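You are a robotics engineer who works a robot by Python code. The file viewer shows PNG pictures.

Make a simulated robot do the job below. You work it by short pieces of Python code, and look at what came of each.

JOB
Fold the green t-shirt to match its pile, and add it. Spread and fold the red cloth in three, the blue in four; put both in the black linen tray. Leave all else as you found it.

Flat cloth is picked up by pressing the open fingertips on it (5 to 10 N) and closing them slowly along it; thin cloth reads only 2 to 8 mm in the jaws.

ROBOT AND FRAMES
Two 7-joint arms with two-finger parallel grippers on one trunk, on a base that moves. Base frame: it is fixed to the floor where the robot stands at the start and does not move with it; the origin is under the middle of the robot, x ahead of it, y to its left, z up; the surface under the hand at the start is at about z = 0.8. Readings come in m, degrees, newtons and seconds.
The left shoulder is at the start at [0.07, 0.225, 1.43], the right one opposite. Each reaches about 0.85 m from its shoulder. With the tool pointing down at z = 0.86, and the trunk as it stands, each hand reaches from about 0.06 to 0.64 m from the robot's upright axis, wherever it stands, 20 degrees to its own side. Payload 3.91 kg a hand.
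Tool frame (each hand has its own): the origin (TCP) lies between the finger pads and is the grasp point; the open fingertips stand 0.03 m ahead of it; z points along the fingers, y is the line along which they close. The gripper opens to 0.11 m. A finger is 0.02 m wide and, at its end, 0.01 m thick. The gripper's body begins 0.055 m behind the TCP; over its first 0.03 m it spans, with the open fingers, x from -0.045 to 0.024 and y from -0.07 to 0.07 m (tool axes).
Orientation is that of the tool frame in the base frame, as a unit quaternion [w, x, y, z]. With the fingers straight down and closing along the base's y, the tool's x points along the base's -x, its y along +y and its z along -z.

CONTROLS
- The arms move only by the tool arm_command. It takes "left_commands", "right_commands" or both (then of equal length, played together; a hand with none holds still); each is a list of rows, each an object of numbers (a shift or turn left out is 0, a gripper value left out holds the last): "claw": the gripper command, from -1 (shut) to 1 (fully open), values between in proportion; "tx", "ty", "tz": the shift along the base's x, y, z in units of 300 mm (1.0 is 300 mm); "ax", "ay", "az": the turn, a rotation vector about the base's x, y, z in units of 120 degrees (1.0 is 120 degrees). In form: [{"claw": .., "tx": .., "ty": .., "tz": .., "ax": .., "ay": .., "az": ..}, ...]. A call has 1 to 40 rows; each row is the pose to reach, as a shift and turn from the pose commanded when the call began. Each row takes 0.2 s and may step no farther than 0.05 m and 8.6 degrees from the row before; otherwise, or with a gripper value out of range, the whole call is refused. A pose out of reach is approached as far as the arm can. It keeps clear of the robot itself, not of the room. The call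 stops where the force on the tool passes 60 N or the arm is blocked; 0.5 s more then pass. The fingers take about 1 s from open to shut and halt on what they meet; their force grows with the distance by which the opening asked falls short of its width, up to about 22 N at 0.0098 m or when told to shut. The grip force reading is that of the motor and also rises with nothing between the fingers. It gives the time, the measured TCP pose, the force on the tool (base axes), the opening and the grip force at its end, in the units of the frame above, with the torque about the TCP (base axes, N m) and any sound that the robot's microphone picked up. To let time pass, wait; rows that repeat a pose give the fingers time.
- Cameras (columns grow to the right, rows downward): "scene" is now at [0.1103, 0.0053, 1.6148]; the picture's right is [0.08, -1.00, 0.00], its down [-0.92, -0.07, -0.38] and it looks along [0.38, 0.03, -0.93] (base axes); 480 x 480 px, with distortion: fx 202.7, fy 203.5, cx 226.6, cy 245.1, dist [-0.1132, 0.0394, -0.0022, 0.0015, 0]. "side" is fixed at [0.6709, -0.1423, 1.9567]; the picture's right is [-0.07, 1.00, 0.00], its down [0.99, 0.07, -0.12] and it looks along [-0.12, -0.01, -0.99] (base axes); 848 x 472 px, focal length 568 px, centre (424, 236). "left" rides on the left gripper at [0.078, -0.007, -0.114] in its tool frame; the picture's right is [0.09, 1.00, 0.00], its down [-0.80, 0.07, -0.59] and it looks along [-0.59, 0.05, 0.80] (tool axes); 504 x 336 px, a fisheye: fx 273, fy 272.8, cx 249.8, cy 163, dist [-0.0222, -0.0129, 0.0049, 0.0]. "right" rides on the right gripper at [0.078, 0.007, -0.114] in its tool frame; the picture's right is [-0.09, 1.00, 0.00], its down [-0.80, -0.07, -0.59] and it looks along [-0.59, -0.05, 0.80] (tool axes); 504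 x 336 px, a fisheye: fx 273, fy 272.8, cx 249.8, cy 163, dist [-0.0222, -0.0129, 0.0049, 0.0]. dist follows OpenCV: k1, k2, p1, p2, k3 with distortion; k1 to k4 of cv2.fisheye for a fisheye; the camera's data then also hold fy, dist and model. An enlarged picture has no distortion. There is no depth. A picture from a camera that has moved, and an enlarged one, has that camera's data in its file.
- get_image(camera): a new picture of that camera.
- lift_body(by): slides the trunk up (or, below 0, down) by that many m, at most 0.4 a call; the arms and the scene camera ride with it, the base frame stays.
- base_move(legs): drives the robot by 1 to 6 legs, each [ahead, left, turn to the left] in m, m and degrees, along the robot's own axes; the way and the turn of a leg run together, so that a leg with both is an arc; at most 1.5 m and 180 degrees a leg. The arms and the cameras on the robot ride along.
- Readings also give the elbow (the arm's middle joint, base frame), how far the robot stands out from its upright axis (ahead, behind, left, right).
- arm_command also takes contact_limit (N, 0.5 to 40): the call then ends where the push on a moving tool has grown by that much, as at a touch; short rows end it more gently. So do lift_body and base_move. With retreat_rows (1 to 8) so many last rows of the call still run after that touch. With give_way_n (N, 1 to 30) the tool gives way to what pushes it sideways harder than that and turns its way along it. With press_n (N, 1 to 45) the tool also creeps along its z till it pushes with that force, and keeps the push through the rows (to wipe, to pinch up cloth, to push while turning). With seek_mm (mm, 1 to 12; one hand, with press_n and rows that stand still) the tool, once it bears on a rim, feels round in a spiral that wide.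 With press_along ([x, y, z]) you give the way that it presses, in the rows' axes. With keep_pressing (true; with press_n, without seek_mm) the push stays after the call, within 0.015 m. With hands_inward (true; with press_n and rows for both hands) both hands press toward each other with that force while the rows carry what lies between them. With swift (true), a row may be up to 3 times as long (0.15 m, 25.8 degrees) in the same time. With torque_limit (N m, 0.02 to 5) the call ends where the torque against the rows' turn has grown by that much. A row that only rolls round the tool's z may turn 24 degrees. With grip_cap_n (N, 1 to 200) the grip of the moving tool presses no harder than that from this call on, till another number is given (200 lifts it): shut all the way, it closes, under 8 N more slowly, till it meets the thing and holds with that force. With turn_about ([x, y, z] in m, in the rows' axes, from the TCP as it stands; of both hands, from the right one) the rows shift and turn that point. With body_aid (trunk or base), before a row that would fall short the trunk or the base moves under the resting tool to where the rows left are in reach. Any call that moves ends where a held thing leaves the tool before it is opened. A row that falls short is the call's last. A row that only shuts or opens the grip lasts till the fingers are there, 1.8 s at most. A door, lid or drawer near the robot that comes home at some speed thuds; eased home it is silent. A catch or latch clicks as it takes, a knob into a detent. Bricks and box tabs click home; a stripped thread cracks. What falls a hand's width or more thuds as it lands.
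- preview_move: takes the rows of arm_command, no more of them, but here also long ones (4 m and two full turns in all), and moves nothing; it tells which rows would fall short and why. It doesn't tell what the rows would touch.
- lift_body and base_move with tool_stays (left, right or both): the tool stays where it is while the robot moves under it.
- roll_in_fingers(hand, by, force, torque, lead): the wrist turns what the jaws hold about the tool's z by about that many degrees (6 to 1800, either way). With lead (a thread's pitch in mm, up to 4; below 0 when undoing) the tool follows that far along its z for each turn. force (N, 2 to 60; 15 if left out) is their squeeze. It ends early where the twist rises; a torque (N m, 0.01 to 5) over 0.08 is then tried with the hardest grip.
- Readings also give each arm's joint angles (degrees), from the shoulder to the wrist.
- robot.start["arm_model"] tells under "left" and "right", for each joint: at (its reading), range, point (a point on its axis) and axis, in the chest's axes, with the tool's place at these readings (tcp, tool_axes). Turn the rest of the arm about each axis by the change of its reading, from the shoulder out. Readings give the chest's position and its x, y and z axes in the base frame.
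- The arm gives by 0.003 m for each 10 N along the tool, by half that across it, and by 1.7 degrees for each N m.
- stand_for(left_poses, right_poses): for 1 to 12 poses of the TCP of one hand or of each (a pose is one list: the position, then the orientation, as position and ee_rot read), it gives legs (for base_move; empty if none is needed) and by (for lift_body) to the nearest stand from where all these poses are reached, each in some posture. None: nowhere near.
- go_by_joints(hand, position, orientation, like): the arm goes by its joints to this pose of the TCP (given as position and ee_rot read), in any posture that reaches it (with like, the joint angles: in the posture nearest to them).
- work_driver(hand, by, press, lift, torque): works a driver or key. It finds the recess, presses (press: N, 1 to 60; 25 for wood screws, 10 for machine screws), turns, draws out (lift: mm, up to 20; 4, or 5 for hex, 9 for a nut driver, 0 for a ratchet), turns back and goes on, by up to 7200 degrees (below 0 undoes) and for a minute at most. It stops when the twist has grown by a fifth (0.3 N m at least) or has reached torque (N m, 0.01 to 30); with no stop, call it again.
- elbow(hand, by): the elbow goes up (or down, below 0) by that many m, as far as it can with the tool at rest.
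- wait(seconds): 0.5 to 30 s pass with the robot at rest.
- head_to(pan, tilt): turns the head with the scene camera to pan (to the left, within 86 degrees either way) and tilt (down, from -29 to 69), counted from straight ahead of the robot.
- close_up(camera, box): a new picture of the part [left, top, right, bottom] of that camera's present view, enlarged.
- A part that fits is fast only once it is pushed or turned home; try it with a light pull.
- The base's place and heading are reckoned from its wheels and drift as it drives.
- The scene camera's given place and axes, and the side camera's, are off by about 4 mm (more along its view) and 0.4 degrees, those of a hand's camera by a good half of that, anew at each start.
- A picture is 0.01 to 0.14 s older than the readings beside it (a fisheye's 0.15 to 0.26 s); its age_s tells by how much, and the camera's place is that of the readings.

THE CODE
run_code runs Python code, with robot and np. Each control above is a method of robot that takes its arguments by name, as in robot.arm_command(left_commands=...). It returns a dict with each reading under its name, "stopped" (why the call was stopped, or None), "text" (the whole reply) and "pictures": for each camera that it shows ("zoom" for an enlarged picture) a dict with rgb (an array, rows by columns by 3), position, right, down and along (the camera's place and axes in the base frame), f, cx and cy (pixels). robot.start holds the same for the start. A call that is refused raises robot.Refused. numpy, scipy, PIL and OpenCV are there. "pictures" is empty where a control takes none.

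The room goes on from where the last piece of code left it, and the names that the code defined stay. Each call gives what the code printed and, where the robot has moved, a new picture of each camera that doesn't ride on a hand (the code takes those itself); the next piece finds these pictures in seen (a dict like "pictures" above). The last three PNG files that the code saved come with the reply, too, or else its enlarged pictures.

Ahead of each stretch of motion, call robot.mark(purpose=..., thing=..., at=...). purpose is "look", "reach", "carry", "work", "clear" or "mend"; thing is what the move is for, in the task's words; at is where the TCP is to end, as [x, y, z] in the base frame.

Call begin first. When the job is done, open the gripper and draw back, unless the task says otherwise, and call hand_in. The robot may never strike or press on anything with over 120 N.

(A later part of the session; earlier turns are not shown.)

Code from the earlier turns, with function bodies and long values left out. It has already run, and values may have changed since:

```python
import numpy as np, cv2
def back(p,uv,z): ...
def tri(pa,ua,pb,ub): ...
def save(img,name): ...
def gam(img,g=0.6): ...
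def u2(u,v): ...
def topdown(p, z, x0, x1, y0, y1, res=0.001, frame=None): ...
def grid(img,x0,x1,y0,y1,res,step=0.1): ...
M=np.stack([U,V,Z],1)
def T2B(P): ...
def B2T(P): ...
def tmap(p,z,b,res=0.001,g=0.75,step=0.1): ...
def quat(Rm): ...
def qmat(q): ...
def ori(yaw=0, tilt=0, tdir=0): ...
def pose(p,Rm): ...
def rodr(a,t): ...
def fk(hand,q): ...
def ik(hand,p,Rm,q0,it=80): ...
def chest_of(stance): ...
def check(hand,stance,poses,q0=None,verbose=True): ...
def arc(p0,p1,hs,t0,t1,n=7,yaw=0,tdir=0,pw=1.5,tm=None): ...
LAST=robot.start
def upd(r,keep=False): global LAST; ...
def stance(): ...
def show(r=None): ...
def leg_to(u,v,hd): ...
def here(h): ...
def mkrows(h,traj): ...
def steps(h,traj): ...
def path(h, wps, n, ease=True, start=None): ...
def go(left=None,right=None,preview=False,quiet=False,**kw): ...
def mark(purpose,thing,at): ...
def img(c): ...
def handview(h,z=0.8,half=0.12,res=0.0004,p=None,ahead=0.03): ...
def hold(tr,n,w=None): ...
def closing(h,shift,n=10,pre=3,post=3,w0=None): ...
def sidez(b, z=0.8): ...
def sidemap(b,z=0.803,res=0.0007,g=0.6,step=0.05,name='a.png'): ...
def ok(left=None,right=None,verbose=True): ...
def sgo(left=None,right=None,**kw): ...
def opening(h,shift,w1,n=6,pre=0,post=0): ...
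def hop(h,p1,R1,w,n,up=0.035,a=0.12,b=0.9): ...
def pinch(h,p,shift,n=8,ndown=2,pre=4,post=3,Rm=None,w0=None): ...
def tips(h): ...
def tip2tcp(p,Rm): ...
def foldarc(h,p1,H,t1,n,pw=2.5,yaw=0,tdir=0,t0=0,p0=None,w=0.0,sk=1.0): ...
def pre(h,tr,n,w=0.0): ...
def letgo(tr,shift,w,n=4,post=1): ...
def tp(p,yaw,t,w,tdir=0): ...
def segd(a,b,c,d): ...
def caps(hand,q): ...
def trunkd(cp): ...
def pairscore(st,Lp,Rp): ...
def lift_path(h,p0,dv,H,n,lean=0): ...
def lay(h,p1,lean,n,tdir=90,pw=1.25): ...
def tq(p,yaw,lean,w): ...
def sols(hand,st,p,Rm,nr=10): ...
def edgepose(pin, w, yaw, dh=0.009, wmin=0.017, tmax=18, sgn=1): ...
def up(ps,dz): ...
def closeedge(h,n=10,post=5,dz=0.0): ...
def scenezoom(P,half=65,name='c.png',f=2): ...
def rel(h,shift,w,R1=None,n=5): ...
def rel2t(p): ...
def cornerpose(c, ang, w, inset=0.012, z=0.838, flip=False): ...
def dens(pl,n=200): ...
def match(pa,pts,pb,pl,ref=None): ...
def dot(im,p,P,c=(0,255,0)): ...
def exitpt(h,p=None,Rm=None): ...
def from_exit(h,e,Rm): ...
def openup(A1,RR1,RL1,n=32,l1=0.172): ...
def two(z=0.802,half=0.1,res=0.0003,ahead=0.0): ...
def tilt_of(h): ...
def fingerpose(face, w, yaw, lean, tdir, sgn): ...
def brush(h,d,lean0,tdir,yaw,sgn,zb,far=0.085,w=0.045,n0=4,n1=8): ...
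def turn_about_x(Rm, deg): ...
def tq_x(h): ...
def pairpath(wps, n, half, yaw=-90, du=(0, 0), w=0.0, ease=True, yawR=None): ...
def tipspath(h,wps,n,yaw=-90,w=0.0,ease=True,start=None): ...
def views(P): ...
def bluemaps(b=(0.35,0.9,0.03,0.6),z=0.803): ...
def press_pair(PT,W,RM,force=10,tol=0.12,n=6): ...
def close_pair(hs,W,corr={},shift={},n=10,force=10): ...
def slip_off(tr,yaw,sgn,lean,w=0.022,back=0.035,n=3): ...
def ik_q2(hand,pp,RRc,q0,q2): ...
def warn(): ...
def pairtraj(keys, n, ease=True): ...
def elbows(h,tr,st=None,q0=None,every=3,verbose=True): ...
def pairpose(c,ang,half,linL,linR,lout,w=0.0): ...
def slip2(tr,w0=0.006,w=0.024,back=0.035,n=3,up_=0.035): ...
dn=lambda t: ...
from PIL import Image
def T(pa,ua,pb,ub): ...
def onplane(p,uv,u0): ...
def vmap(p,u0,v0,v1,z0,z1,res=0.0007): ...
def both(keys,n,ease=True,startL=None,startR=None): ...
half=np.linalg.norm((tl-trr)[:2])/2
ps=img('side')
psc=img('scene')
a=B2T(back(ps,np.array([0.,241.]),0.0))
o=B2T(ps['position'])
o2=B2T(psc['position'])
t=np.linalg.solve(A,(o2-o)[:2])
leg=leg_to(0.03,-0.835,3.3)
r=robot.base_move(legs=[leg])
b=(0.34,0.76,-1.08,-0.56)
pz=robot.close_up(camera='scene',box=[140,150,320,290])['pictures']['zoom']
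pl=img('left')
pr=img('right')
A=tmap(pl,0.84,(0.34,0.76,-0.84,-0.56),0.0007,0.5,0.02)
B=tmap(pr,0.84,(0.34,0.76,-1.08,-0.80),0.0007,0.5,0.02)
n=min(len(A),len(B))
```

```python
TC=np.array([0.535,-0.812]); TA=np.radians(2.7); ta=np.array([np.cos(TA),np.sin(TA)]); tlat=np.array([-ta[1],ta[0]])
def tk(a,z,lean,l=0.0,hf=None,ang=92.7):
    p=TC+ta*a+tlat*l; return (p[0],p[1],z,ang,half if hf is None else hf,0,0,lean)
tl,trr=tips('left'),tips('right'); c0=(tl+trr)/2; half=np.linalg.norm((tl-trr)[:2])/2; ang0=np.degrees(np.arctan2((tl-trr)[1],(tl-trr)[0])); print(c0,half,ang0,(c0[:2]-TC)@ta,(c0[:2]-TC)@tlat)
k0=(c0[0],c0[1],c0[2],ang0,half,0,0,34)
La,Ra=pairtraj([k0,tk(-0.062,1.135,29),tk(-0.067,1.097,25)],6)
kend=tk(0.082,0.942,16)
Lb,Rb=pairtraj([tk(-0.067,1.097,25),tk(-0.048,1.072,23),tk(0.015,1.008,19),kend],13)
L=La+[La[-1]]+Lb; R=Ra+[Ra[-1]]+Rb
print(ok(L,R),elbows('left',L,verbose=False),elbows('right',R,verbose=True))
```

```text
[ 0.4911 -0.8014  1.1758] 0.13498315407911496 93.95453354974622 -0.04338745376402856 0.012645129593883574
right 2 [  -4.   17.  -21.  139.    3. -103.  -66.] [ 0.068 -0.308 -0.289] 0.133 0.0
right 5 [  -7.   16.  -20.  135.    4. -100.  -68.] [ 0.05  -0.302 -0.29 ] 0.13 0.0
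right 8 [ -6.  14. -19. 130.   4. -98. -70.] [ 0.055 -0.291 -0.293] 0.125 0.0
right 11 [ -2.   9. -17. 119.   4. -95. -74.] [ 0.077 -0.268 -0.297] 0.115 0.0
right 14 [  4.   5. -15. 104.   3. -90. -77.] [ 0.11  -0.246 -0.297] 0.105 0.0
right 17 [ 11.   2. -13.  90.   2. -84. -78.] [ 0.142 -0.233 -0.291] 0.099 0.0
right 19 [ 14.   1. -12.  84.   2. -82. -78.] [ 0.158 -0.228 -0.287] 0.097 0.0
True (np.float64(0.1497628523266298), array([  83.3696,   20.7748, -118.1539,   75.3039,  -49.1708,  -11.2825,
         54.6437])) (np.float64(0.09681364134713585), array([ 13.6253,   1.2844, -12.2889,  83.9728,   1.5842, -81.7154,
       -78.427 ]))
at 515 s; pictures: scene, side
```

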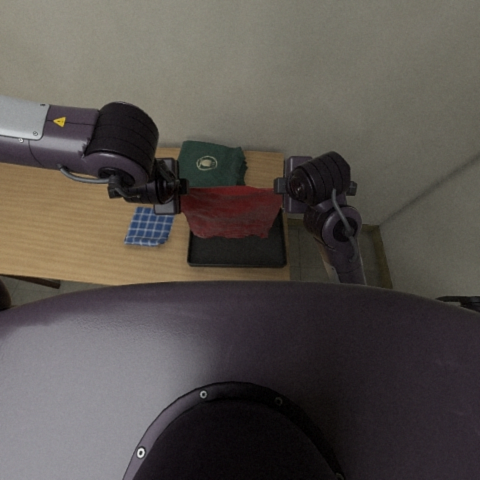

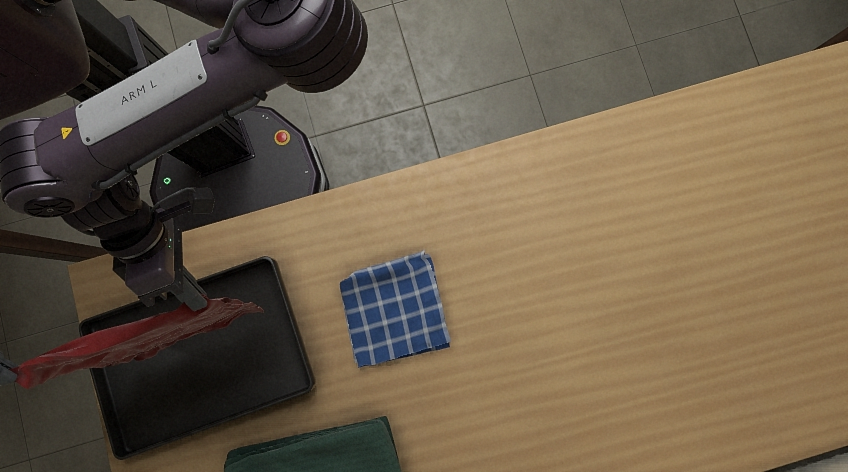

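```python
mark('work','red cloth: fold it in three in the tray, first layer',L[-1][0]*0.5+R[-1][0]*0.5)
r=sgo(L,R); warn()
b=(0.36,0.72,-1.04,-0.58)
pz=robot.close_up(camera='scene',box=[170,180,305,285])['pictures']['zoom']; save(tmap(pz,0.805,b,0.0005,0.5,0.02),'a.png')
pl=img('left'); pr=img('right')
A=tmap(pl,0.805,(0.36,0.72,-0.80,-0.58),0.0005,0.5,0.02); B=tmap(pr,0.805,(0.36,0.72,-1.04,-0.82),0.0005,0.5,0.02)
n=min(len(A),len(B)); save(np.concatenate([A[:n],B[:n]],1),'b.png')
a=np.concatenate([gam(pl['rgb']),gam(pr['rgb'])],axis=1)
Image.fromarray(a).resize((a.shape[1]*3//2,a.shape[0]*3//2),Image.LANCZOS).save('c.png')
```

```text
t 520.5 stopped: None stance [ 0.043 -0.82   3.669  1.416]
  left [ 0.6034 -0.6721  0.97  ] z [ 0.28 -0.   -0.96] y [0.96 0.05 0.28] open 0.0028 gf 9.6 F [ 0.1 -1.2  1.4] q [  85   21 -120   78  -48  -12   56] el [ 0.38 -0.48  1.38]
  right [ 0.6167 -0.9422  0.9706] z [ 0.28 -0.   -0.96] y [-0.96 -0.05 -0.28] open 0.0032 gf 8.0 F [ 0.4 -1.8 -1. ] q [ 13   2 -13  86   0 -82 -76] el [ 0.21 -1.04  1.13]
left joints allow a turn about the tool's z of: [240.0, -280.0]
right joints allow a turn about the tool's z of: [100.0, -240.0]
stops so far: 1
at 521 s; pictures: scene, side, a.png, b.png, c.png
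```

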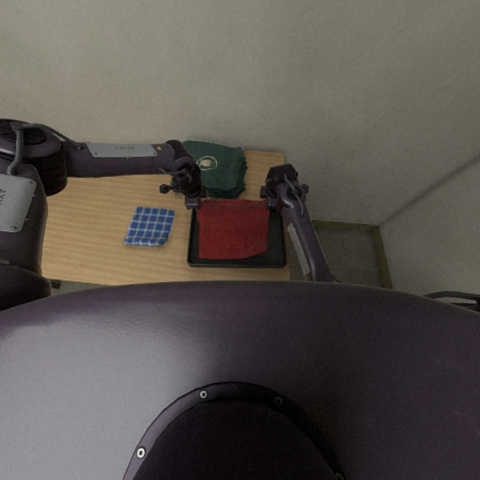

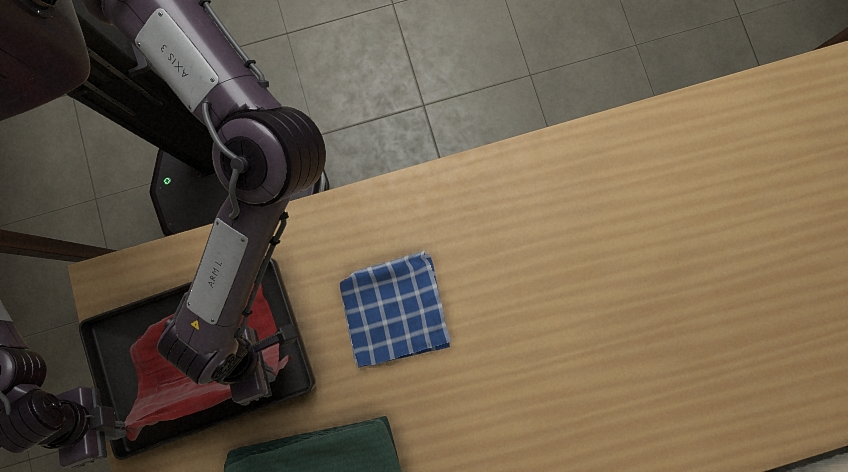

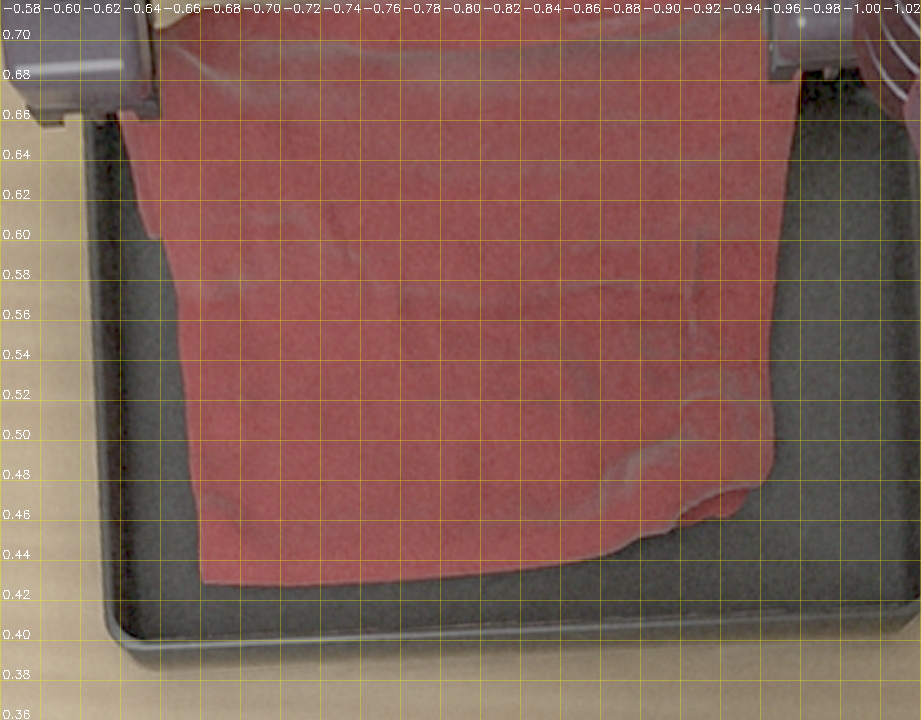

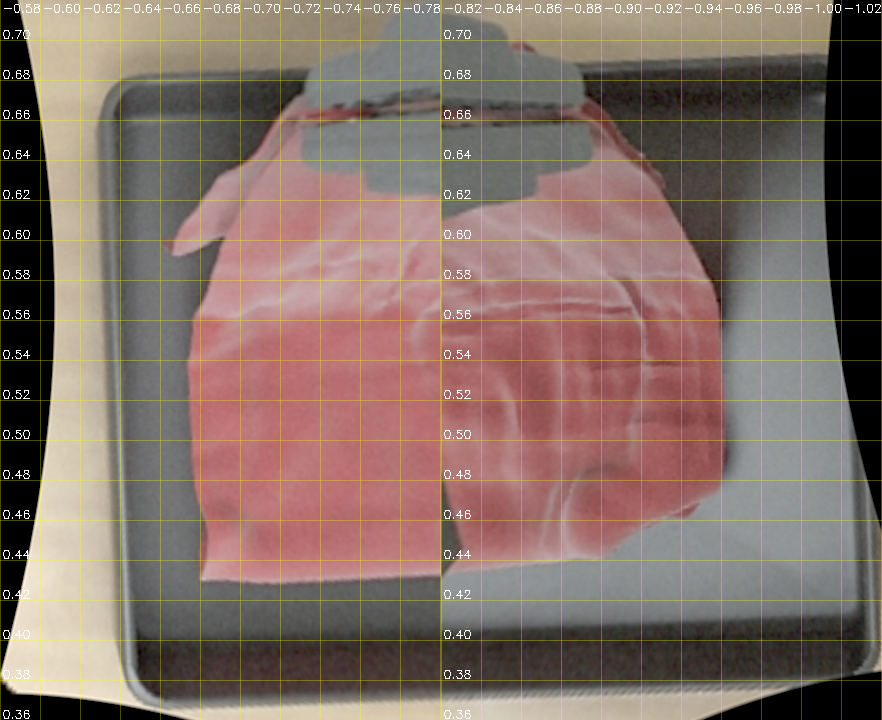

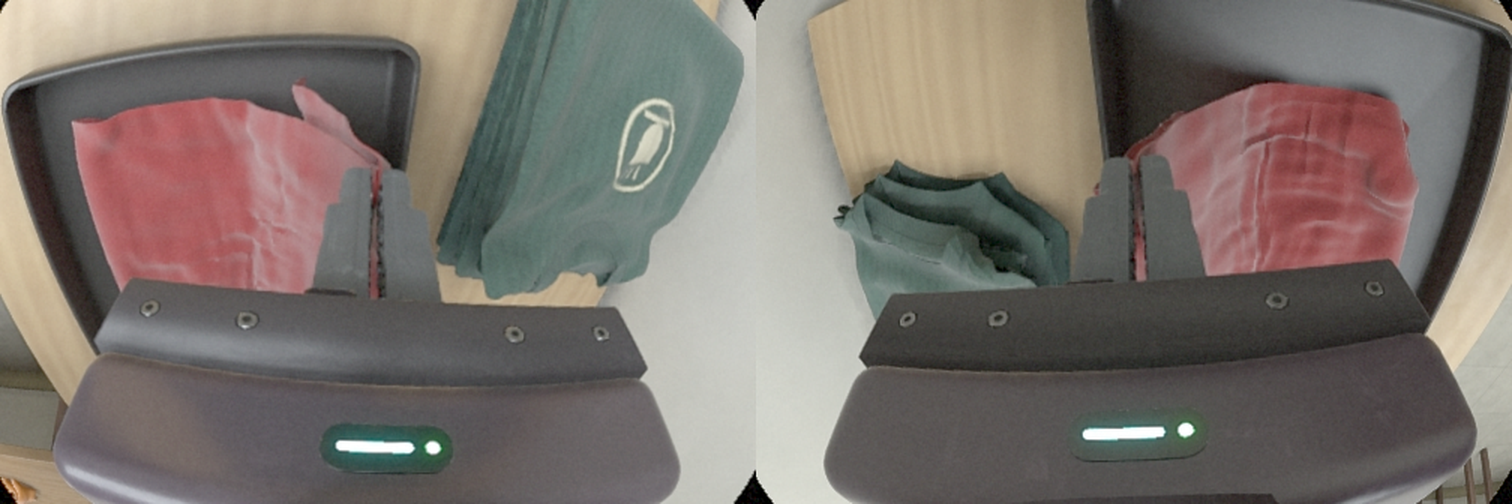

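```python
za=robot.close_up(camera='right',box=[330,30,480,180])['pictures']['zoom']; save(gam(za['rgb'],0.5),'a.png')
zb=robot.close_up(camera='side',box=[90,290,230,400])['pictures']['zoom']; save(gam(zb['rgb'],0.5),'b.png')
zc=robot.close_up(camera='scene',box=[235,225,285,275])['pictures']['zoom']; save(gam(zc['rgb'],0.5),'c.png')
```

```text
at 521 s; pictures: a.png, b.png, c.png
```

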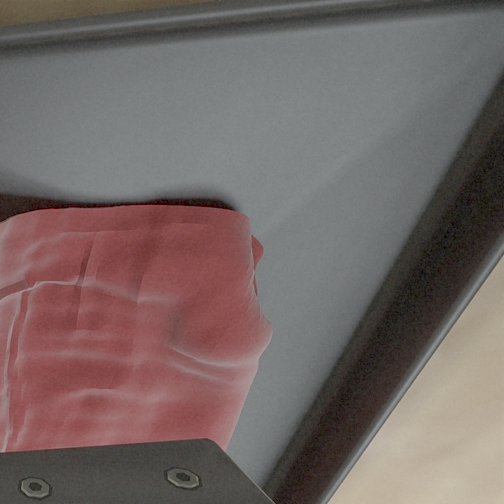

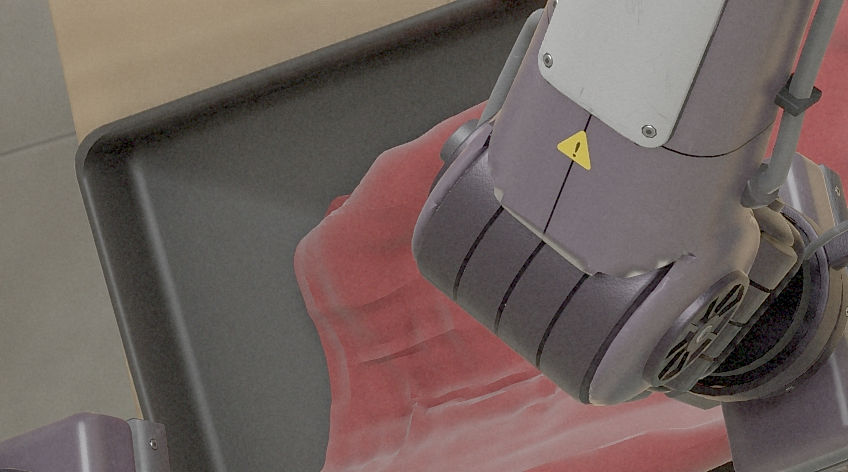

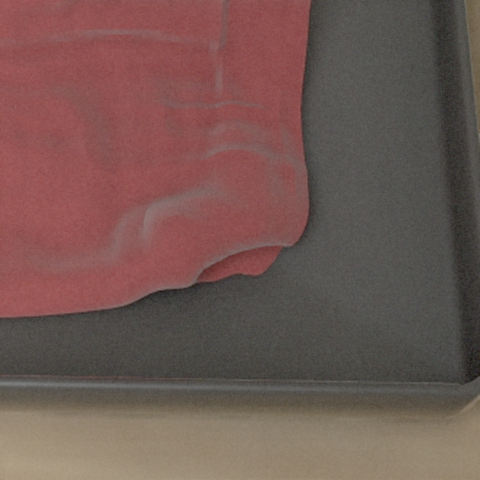

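```python
k1=tk(0.119,0.946,15)
L,R=pairtraj([kend,k1],4)
mark('work','red cloth: draw the first layer to its place in the tray',L[-1][0]*0.5+R[-1][0]*0.5)
r=sgo(L,R); warn()
b=(0.36,0.72,-1.04,-0.58)
pz=robot.close_up(camera='scene',box=[170,180,305,285])['pictures']['zoom']; save(tmap(pz,0.805,b,0.0005,0.5,0.02),'a.png')
pl=img('left'); pr=img('right')
a=np.concatenate([gam(pl['rgb']),gam(pr['rgb'])],axis=1)
Image.fromarray(a).resize((a.shape[1]*3//2,a.shape[0]*3//2),Image.LANCZOS).save('c.png')
```

```text
t 522.2 stopped: None stance [ 0.043 -0.82   3.669  1.416]
  left [ 0.6411 -0.6707  0.9749] z [ 0.26 -0.   -0.97] y [0.96 0.05 0.26] open 0.0028 gf 9.4 F [-1.3  0.7 -0.1] q [  84   17 -118   66  -50   -5   52] el [ 0.38 -0.5   1.38]
  right [ 0.6537 -0.9406  0.9748] z [ 0.26  0.   -0.97] y [-0.96 -0.04 -0.26] open 0.0032 gf 8.0 F [ 1.  -1.5 -0.8] q [ 20   0 -11  77  -2 -81 -77] el [ 0.25 -1.03  1.14]
left joints allow a turn about the tool's z of: [240.0, -270.0]
right joints allow a turn about the tool's z of: [90.0, -240.0]
stops so far: 1
at 522 s; pictures: scene, side, a.png, c.png
```

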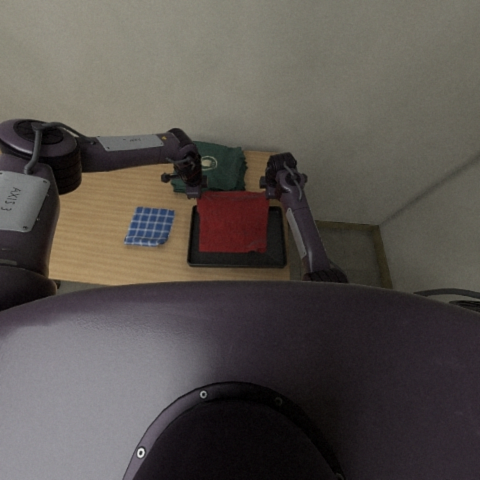

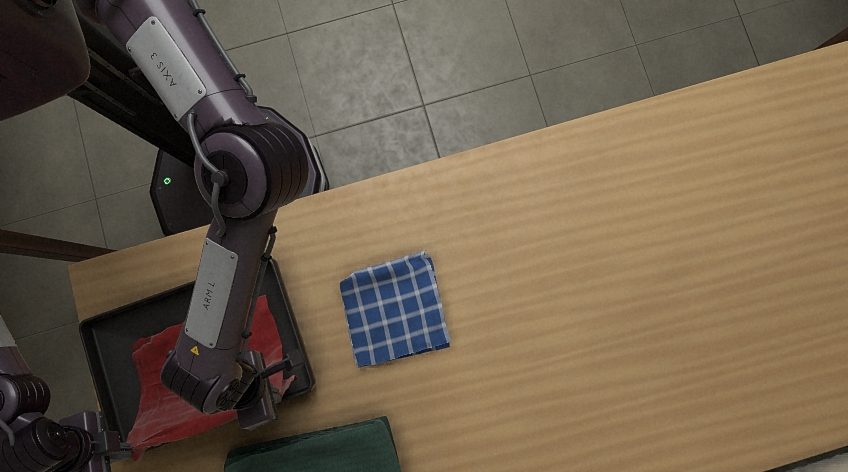

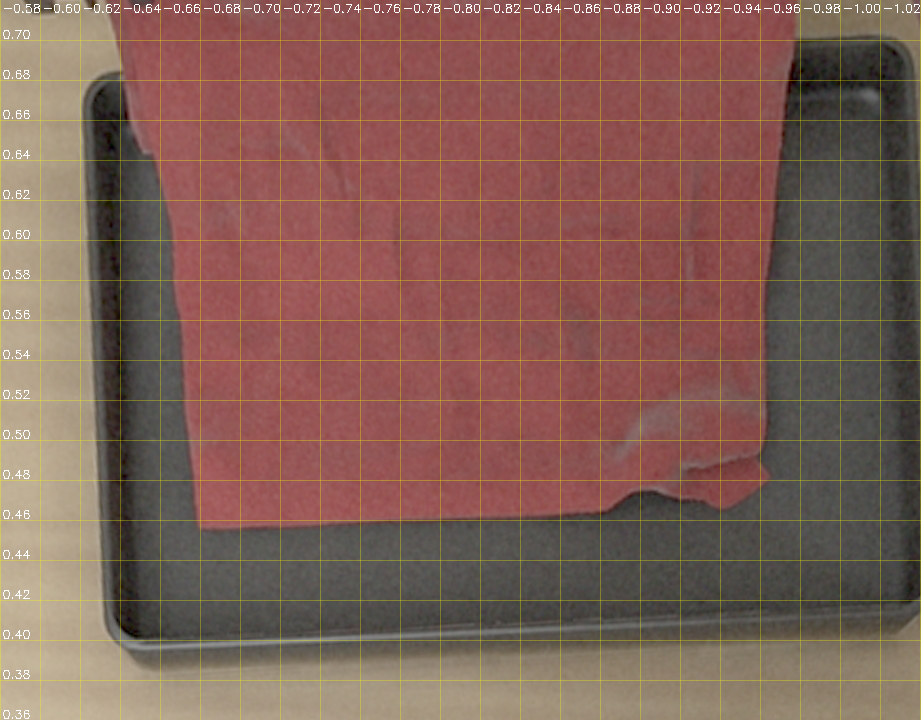

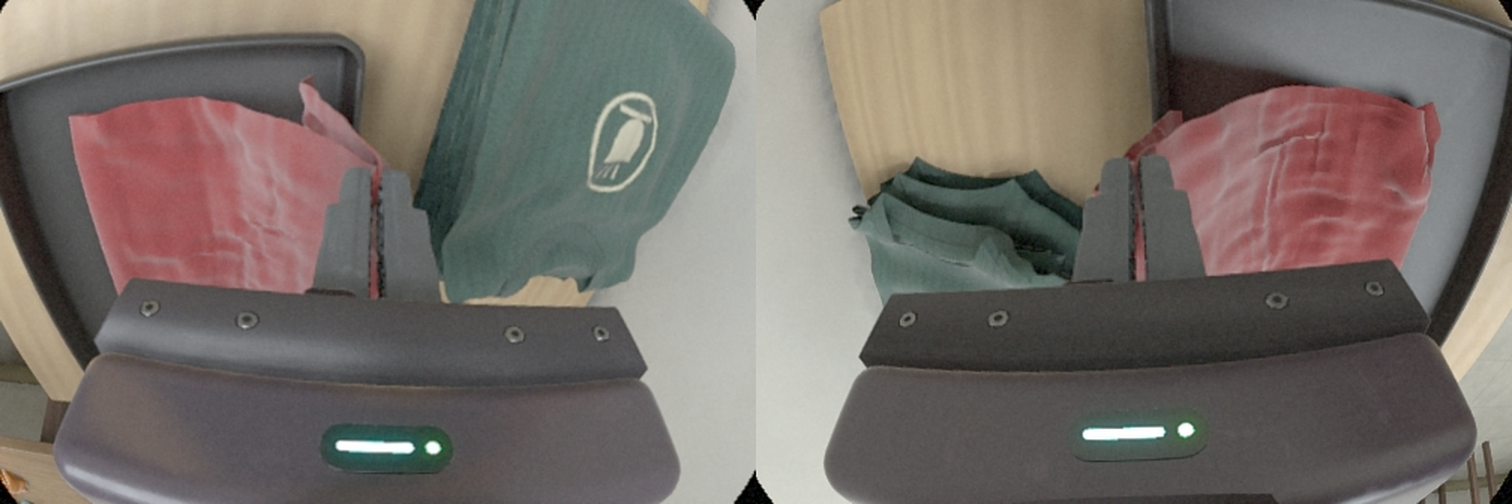

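```python
zf=0.804
kf=tk(-0.047,zf+0.021,30)
L,R=pairtraj([k1,tk(0.085,zf+0.141,16),tk(0.05,zf+0.124,18),tk(0.01,zf+0.090,22),tk(-0.025,zf+0.053,26),kf],16)
print(ok(L,R),elbows('left',L,verbose=False),elbows('right',R,verbose=False))
mark('work','red cloth: fold the second and third layers in the tray',L[-1][0]*0.5+R[-1][0]*0.5)
r=sgo(L,R); warn()
b=(0.36,0.72,-1.04,-0.58)
pz=robot.close_up(camera='scene',box=[170,180,305,285])['pictures']['zoom']; save(tmap(pz,0.808,b,0.0005,0.5,0.02),'a.png')
pl=img('left'); pr=img('right')
a=np.concatenate([gam(pl['rgb']),gam(pr['rgb'])],axis=1)
Image.fromarray(a).resize((a.shape[1]*3//2,a.shape[0]*3//2),Image.LANCZOS).save('c.png')
sidemap((0.36,0.72,-1.04,-0.58),z=0.808,res=0.0005,g=0.5,step=0.02,name='b.png')
```

```text
True (np.float64(0.14273365886811984), array([  69.3122,   23.5029, -134.4636,   90.2915,  -17.6642,  -44.2966,
         53.7965])) (np.float64(0.09448242139978762), array([-12.0143,  15.7407, -28.5595,  92.6019,  14.9342, -49.0001,
       -69.4357]))
t 526.1 stopped: None stance [ 0.043 -0.82   3.669  1.416]
  left [ 0.4674 -0.6785  0.8512] z [ 0.5   0.   -0.87] y [0.86 0.05 0.5 ] open 0.0028 gf 10.2 F [ 0.2 -1.2  0.3] q [  64   29 -126   91  -16  -47   44] el [ 0.33 -0.45  1.29]
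  right [ 0.4803 -0.9491  0.851 ] z [ 0.5  -0.   -0.87] y [-0.87 -0.05 -0.5 ] open 0.0032 gf 7.7 F [-0.4 -2.5 -0.2] q [-13  15 -28  93  16 -49 -71] el [ 0.08 -1.11  1.13]
left joints allow a turn about the tool's z of: [240.0, -270.0]
right joints allow a turn about the tool's z of: [60.0, -240.0]
stops so far: 1
at 526 s; pictures: scene, side, a.png, c.png, b.png
```

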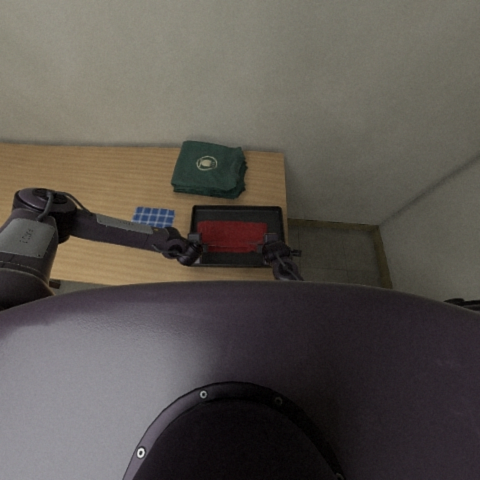

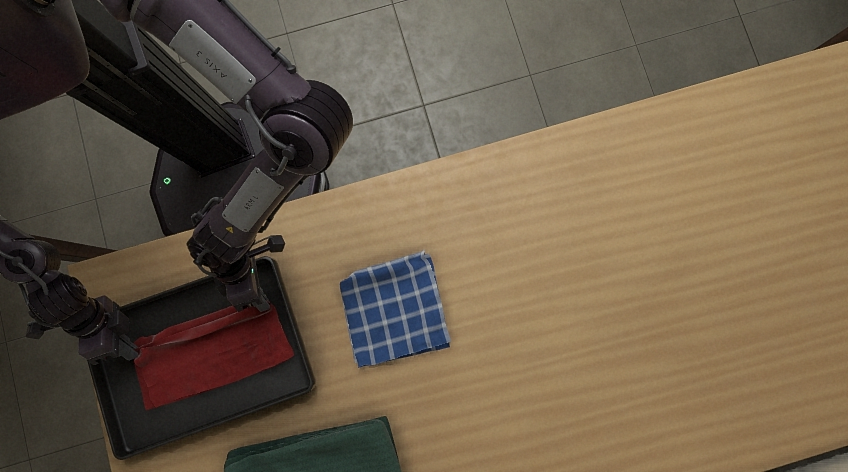

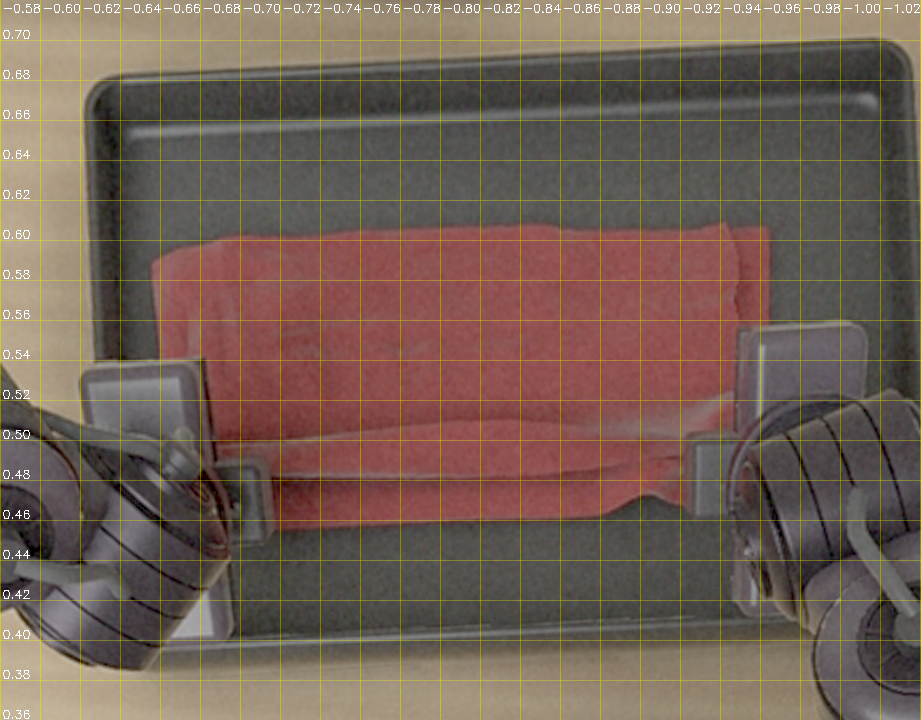

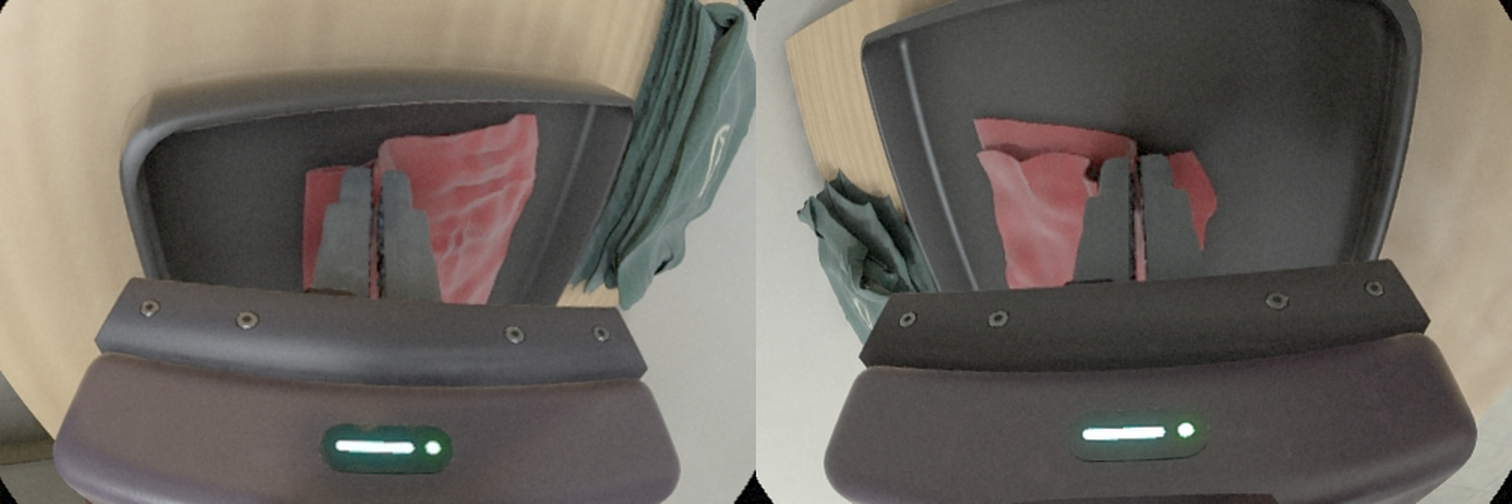

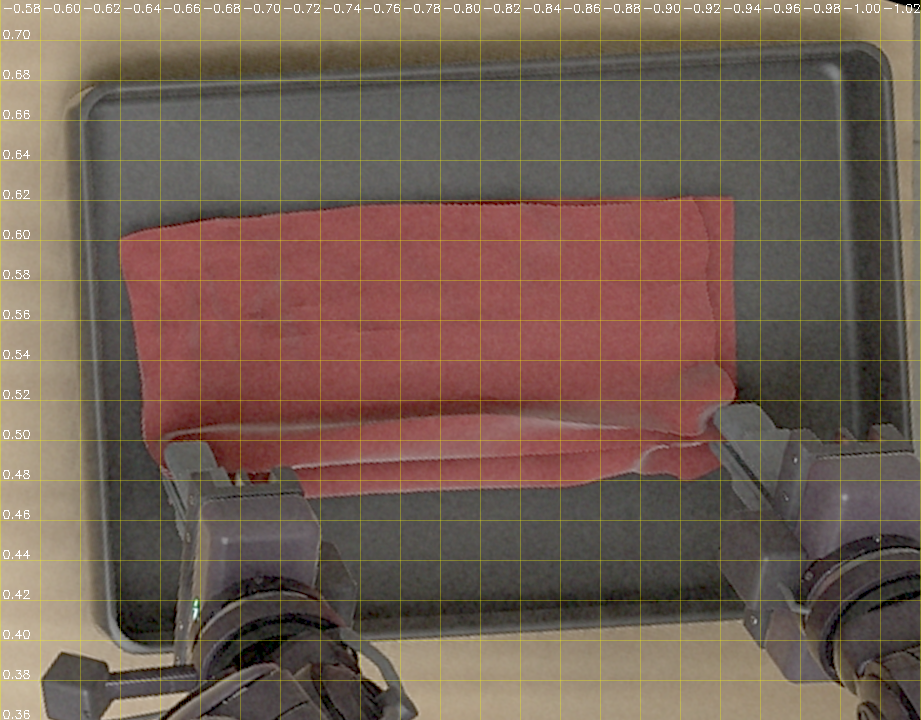

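```python
L3=slip2([(here('left')[0],here('left')[1],0.0)],w0=0.004,w=0.022,back=0.033,up_=0.05)[1:]; R3=slip2([(here('right')[0],here('right')[1],0.0)],w0=0.004,w=0.022,back=0.033,up_=0.05)[1:]
# clearance of the near finger and the body from the near rim
for h,t in (('left',L3),('right',R3)):
    worst=9
    for p,Rm,w in t:
        Rt=M.T@Rm; y=Rt[:,1]*np.sign(Rt[0,1])
        pts=[p+Rt[:,2]*s-y*(w/2+0.01+0.15*(0.03-s)) for s in np.linspace(0.03,-0.055,10)]+[p-Rt[:,2]*0.055-y*s for s in np.linspace(0.02,0.07,6)]
        for q in pts:
            a=(q[:2]-TC)@ta; d=np.hypot(max(abs(a+0.136)-0.004,0),max(q[2]-0.845,0)); worst=min(worst,d)
    print(h,round(worst,4))
```

```text
left 0.0194
right 0.0194
at 526 s; pictures: none, as the robot has not moved
```

```python
mark('clear','red cloth',L3[-1][0]*0.5+R3[-1][0]*0.5)
r=sgo(L3,R3); warn()
b=(0.36,0.72,-1.04,-0.58)
pz=robot.close_up(camera='scene',box=[170,180,305,285])['pictures']['zoom']; save(tmap(pz,0.808,b,0.0005,0.5,0.02),'a.png')
pl=img('left'); pr=img('right')
a=np.concatenate([gam(pl['rgb']),gam(pr['rgb'])],axis=1)
Image.fromarray(a).resize((a.shape[1]*3//2,a.shape[0]*3//2),Image.LANCZOS).save('c.png')
sidemap((0.36,0.72,-1.04,-0.28),z=0.808,res=0.0006,g=0.5,step=0.02,name='b.png')
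```

```text
t 529.0 stopped: None stance [ 0.043 -0.82   3.669  1.415]
  left [ 0.4339 -0.6785  0.9087] z [ 0.5   0.   -0.87] y [0.87 0.05 0.5 ] open 0.022 gf 0.1 F [ 0.4 -1.8  0. ] q [  68   36 -124  107  -24  -54   47] el [ 0.31 -0.41  1.31]
  right [ 0.4471 -0.9483  0.9094] z [ 0.5   0.   -0.87] y [-0.87 -0.05 -0.5 ] open 0.022 gf 0.1 F [ 0.1 -2.4 -0.6] q [-19  20 -30 109  24 -56 -75] el [ 0.06 -1.14  1.14]
left joints allow a turn about the tool's z of: [250.0, -270.0]
right joints allow a turn about the tool's z of: [60.0, -240.0]
stops so far: 1
at 529 s; pictures: scene, side, a.png, c.png, b.png
```

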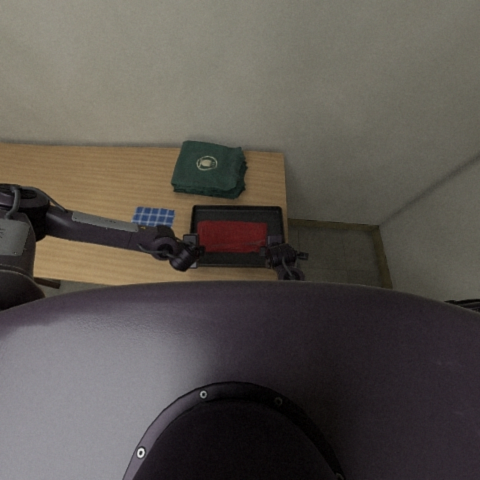

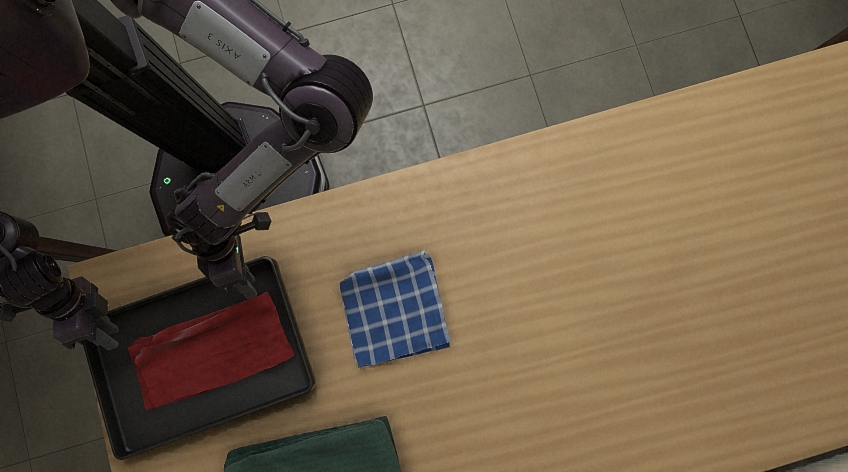

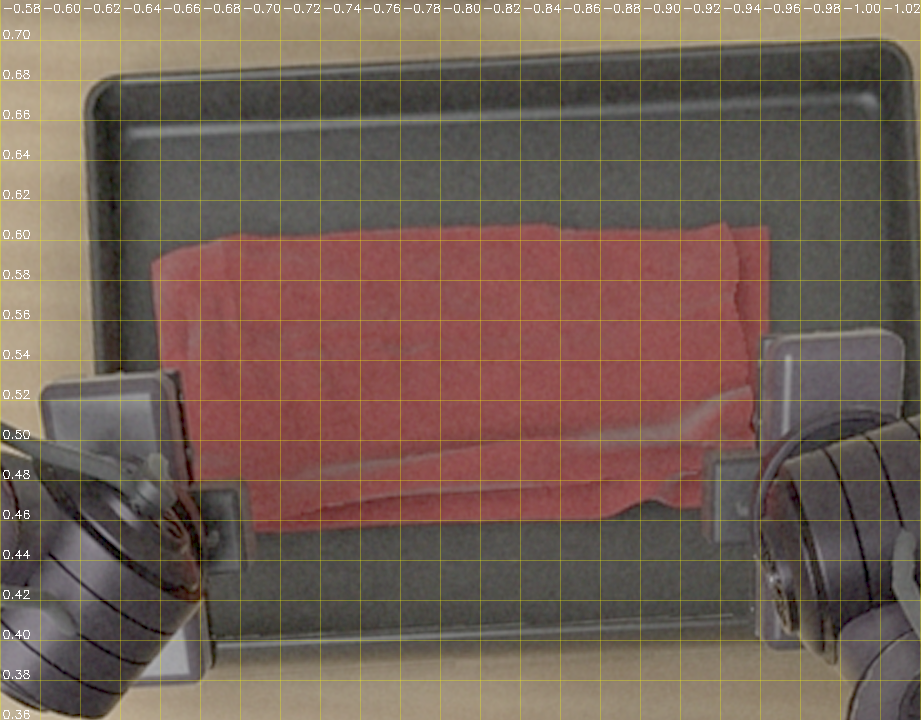

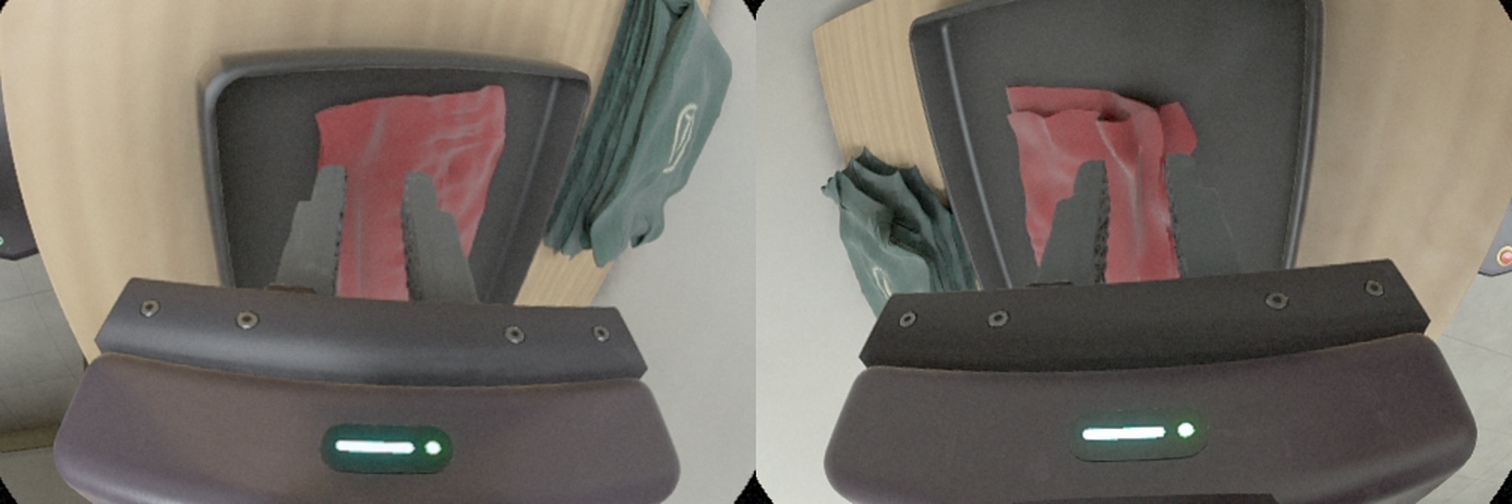

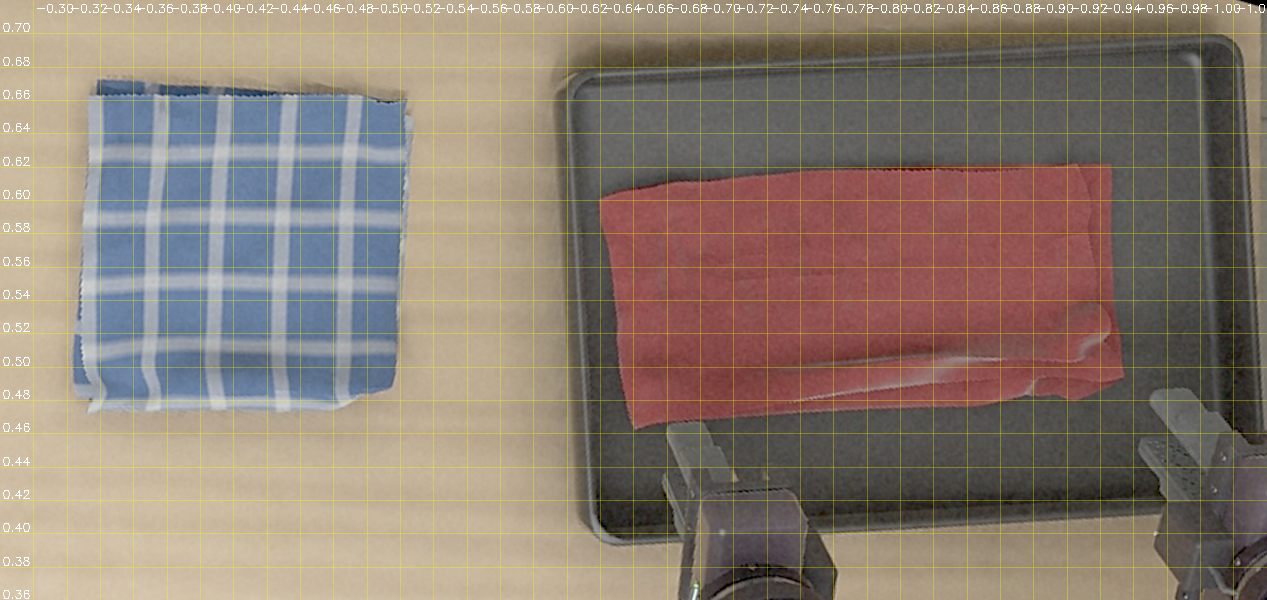

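```python
za=robot.close_up(camera='right',box=[150,30,320,200])['pictures']['zoom']; save(np.array(Image.fromarray(gam(za['rgb'],0.5)).resize((900,900),Image.LANCZOS)),'a.png')
A=tmap(pr,0.808,(0.42,0.64,-0.99,-0.80),0.0003,0.5,0.02); save(A,'b.png')
zb=robot.close_up(camera='side',box=[110,300,230,390])['pictures']['zoom']; save(gam(zb['rgb'],0.5),'c.png')
```

```text
at 529 s; pictures: a.png, b.png, c.png
```

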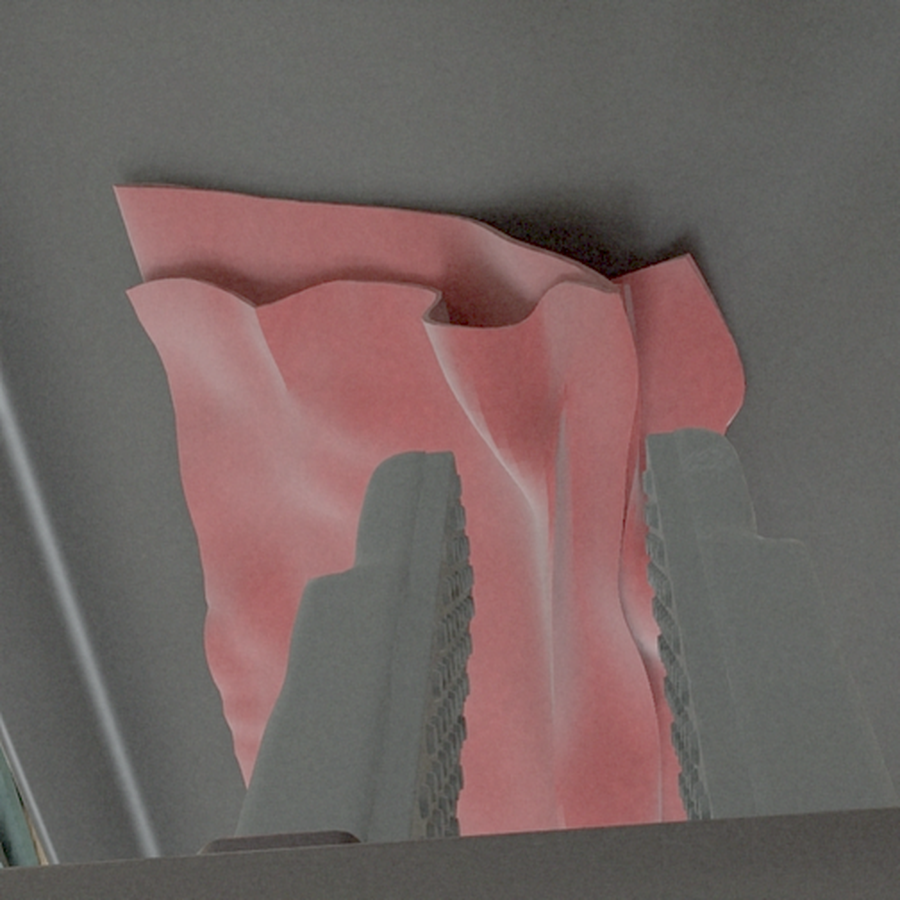

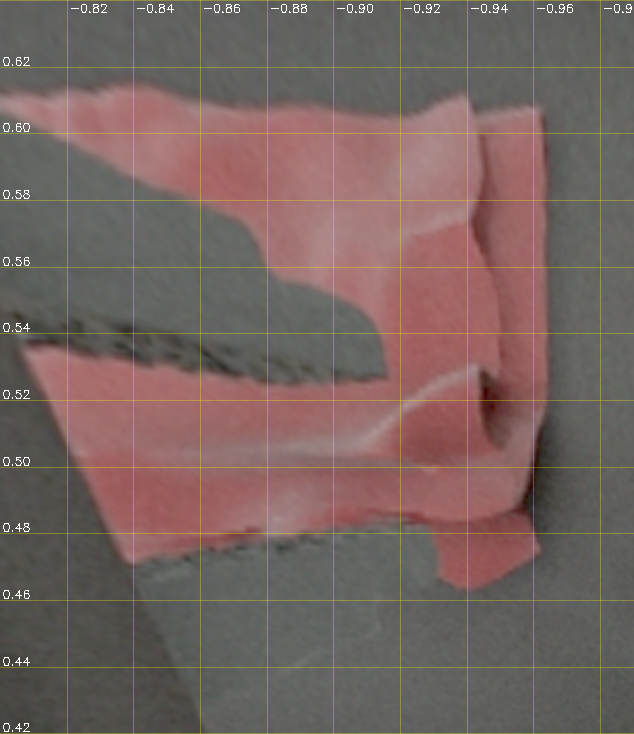

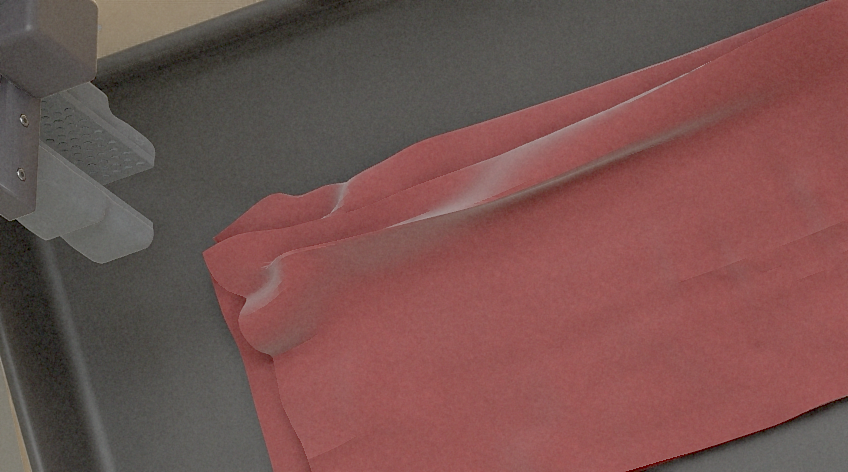

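```python
face=np.array([0.547,-0.922,0.8105]); ln=-1.5; yw=92
p0,R0_,w0=fingerpose(face,0.004,yw,ln,2,1)
print(p0, (M.T@R0_)[:,1])
pe=fingerpose(face,0.064,yw,ln,2,1)[0]; print(pe)
mark('work','red cloth: smooth the pleat by the fold',pe)
tr=path('right',[(np.array([0.50,-0.935,0.895]),ori(yw,12,2),0.006),(p0+[0,0,0.018],ori(yw,0,2),0.004),(p0+[0,0,0.002],R0_,0.004)],8)
print(ok(None,tr),elbows('right',tr,verbose=False))
r=sgo(None,tr); warn()
t=[(p0,R0_,0.004)]*4
for i in range(1,10):
    t.append(fingerpose(face,0.004+0.06*i/9,yw,ln,2,1))
t+=[t[-1]]*1
r=sgo(None,t,press_n=5); warn()
za=robot.close_up(camera='right',box=[110,30,390,220])['pictures']['zoom']; save(np.array(Image.fromarray(gam(za['rgb'],0.5)).resize((900,900),Image.LANCZOS)),'a.png')
zb=robot.close_up(camera='side',box=[90,270,310,420])['pictures']['zoom']; save(gam(zb['rgb'],0.5),'c.png')
```

```text
[ 0.5458 -0.922   0.8405] [-0.999  -0.0349  0.0262]
[ 0.5158 -0.9231  0.8413]
True (np.float64(0.07856499545069413), array([ 14.0424,  -3.6253, -11.1688,  62.8815,   2.1547, -78.9033,
       -78.7212]))
t 531.2 stopped: None stance [ 0.043 -0.82   3.669  1.415]
  left [ 0.4337 -0.678   0.909 ] z [ 0.5   0.   -0.87] y [0.87 0.05 0.5 ] open 0.022 gf 0.0 F [ 0.2 -0.9  0.8] q [  68   37 -124  107  -23  -54   47] el [ 0.32 -0.41  1.31]
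  right [ 0.5463 -0.9211  0.8422] z [-0.02 -0.   -1.  ] y [-1.   -0.04  0.02] open 0.0046 gf 0.1 F [ 0.5 -2.   0.8] q [ 13  -3 -12  65   2 -79 -78] el [ 0.21 -1.02  1.13]
right joints allow a turn about the tool's z of: [40.0, -240.0]
stops so far: 1
   right off the last row by 0.0017
t 534.3 stopped: None stance [ 0.043 -0.82   3.669  1.415]
  left [ 0.4339 -0.6781  0.9088] z [ 0.5   0.   -0.87] y [0.87 0.05 0.5 ] open 0.022 gf 0.0 F [-0.3 -2.  -0.1] q [  68   37 -124  107  -23  -54   47] el [ 0.32 -0.41  1.31]
  right [ 0.5173 -0.9225  0.8408] z [-0.03 -0.01 -1.  ] y [-1.   -0.03  0.03] open 0.0637 gf 0.1 F [ 1.8 -1.3  1.4] q [  7  -2 -13  72   2 -80 -77] el [ 0.18 -1.02  1.12]
right joints allow a turn about the tool's z of: [60.0, -240.0]
stops so far: 1
at 534 s; pictures: scene, side, a.png, c.png
```

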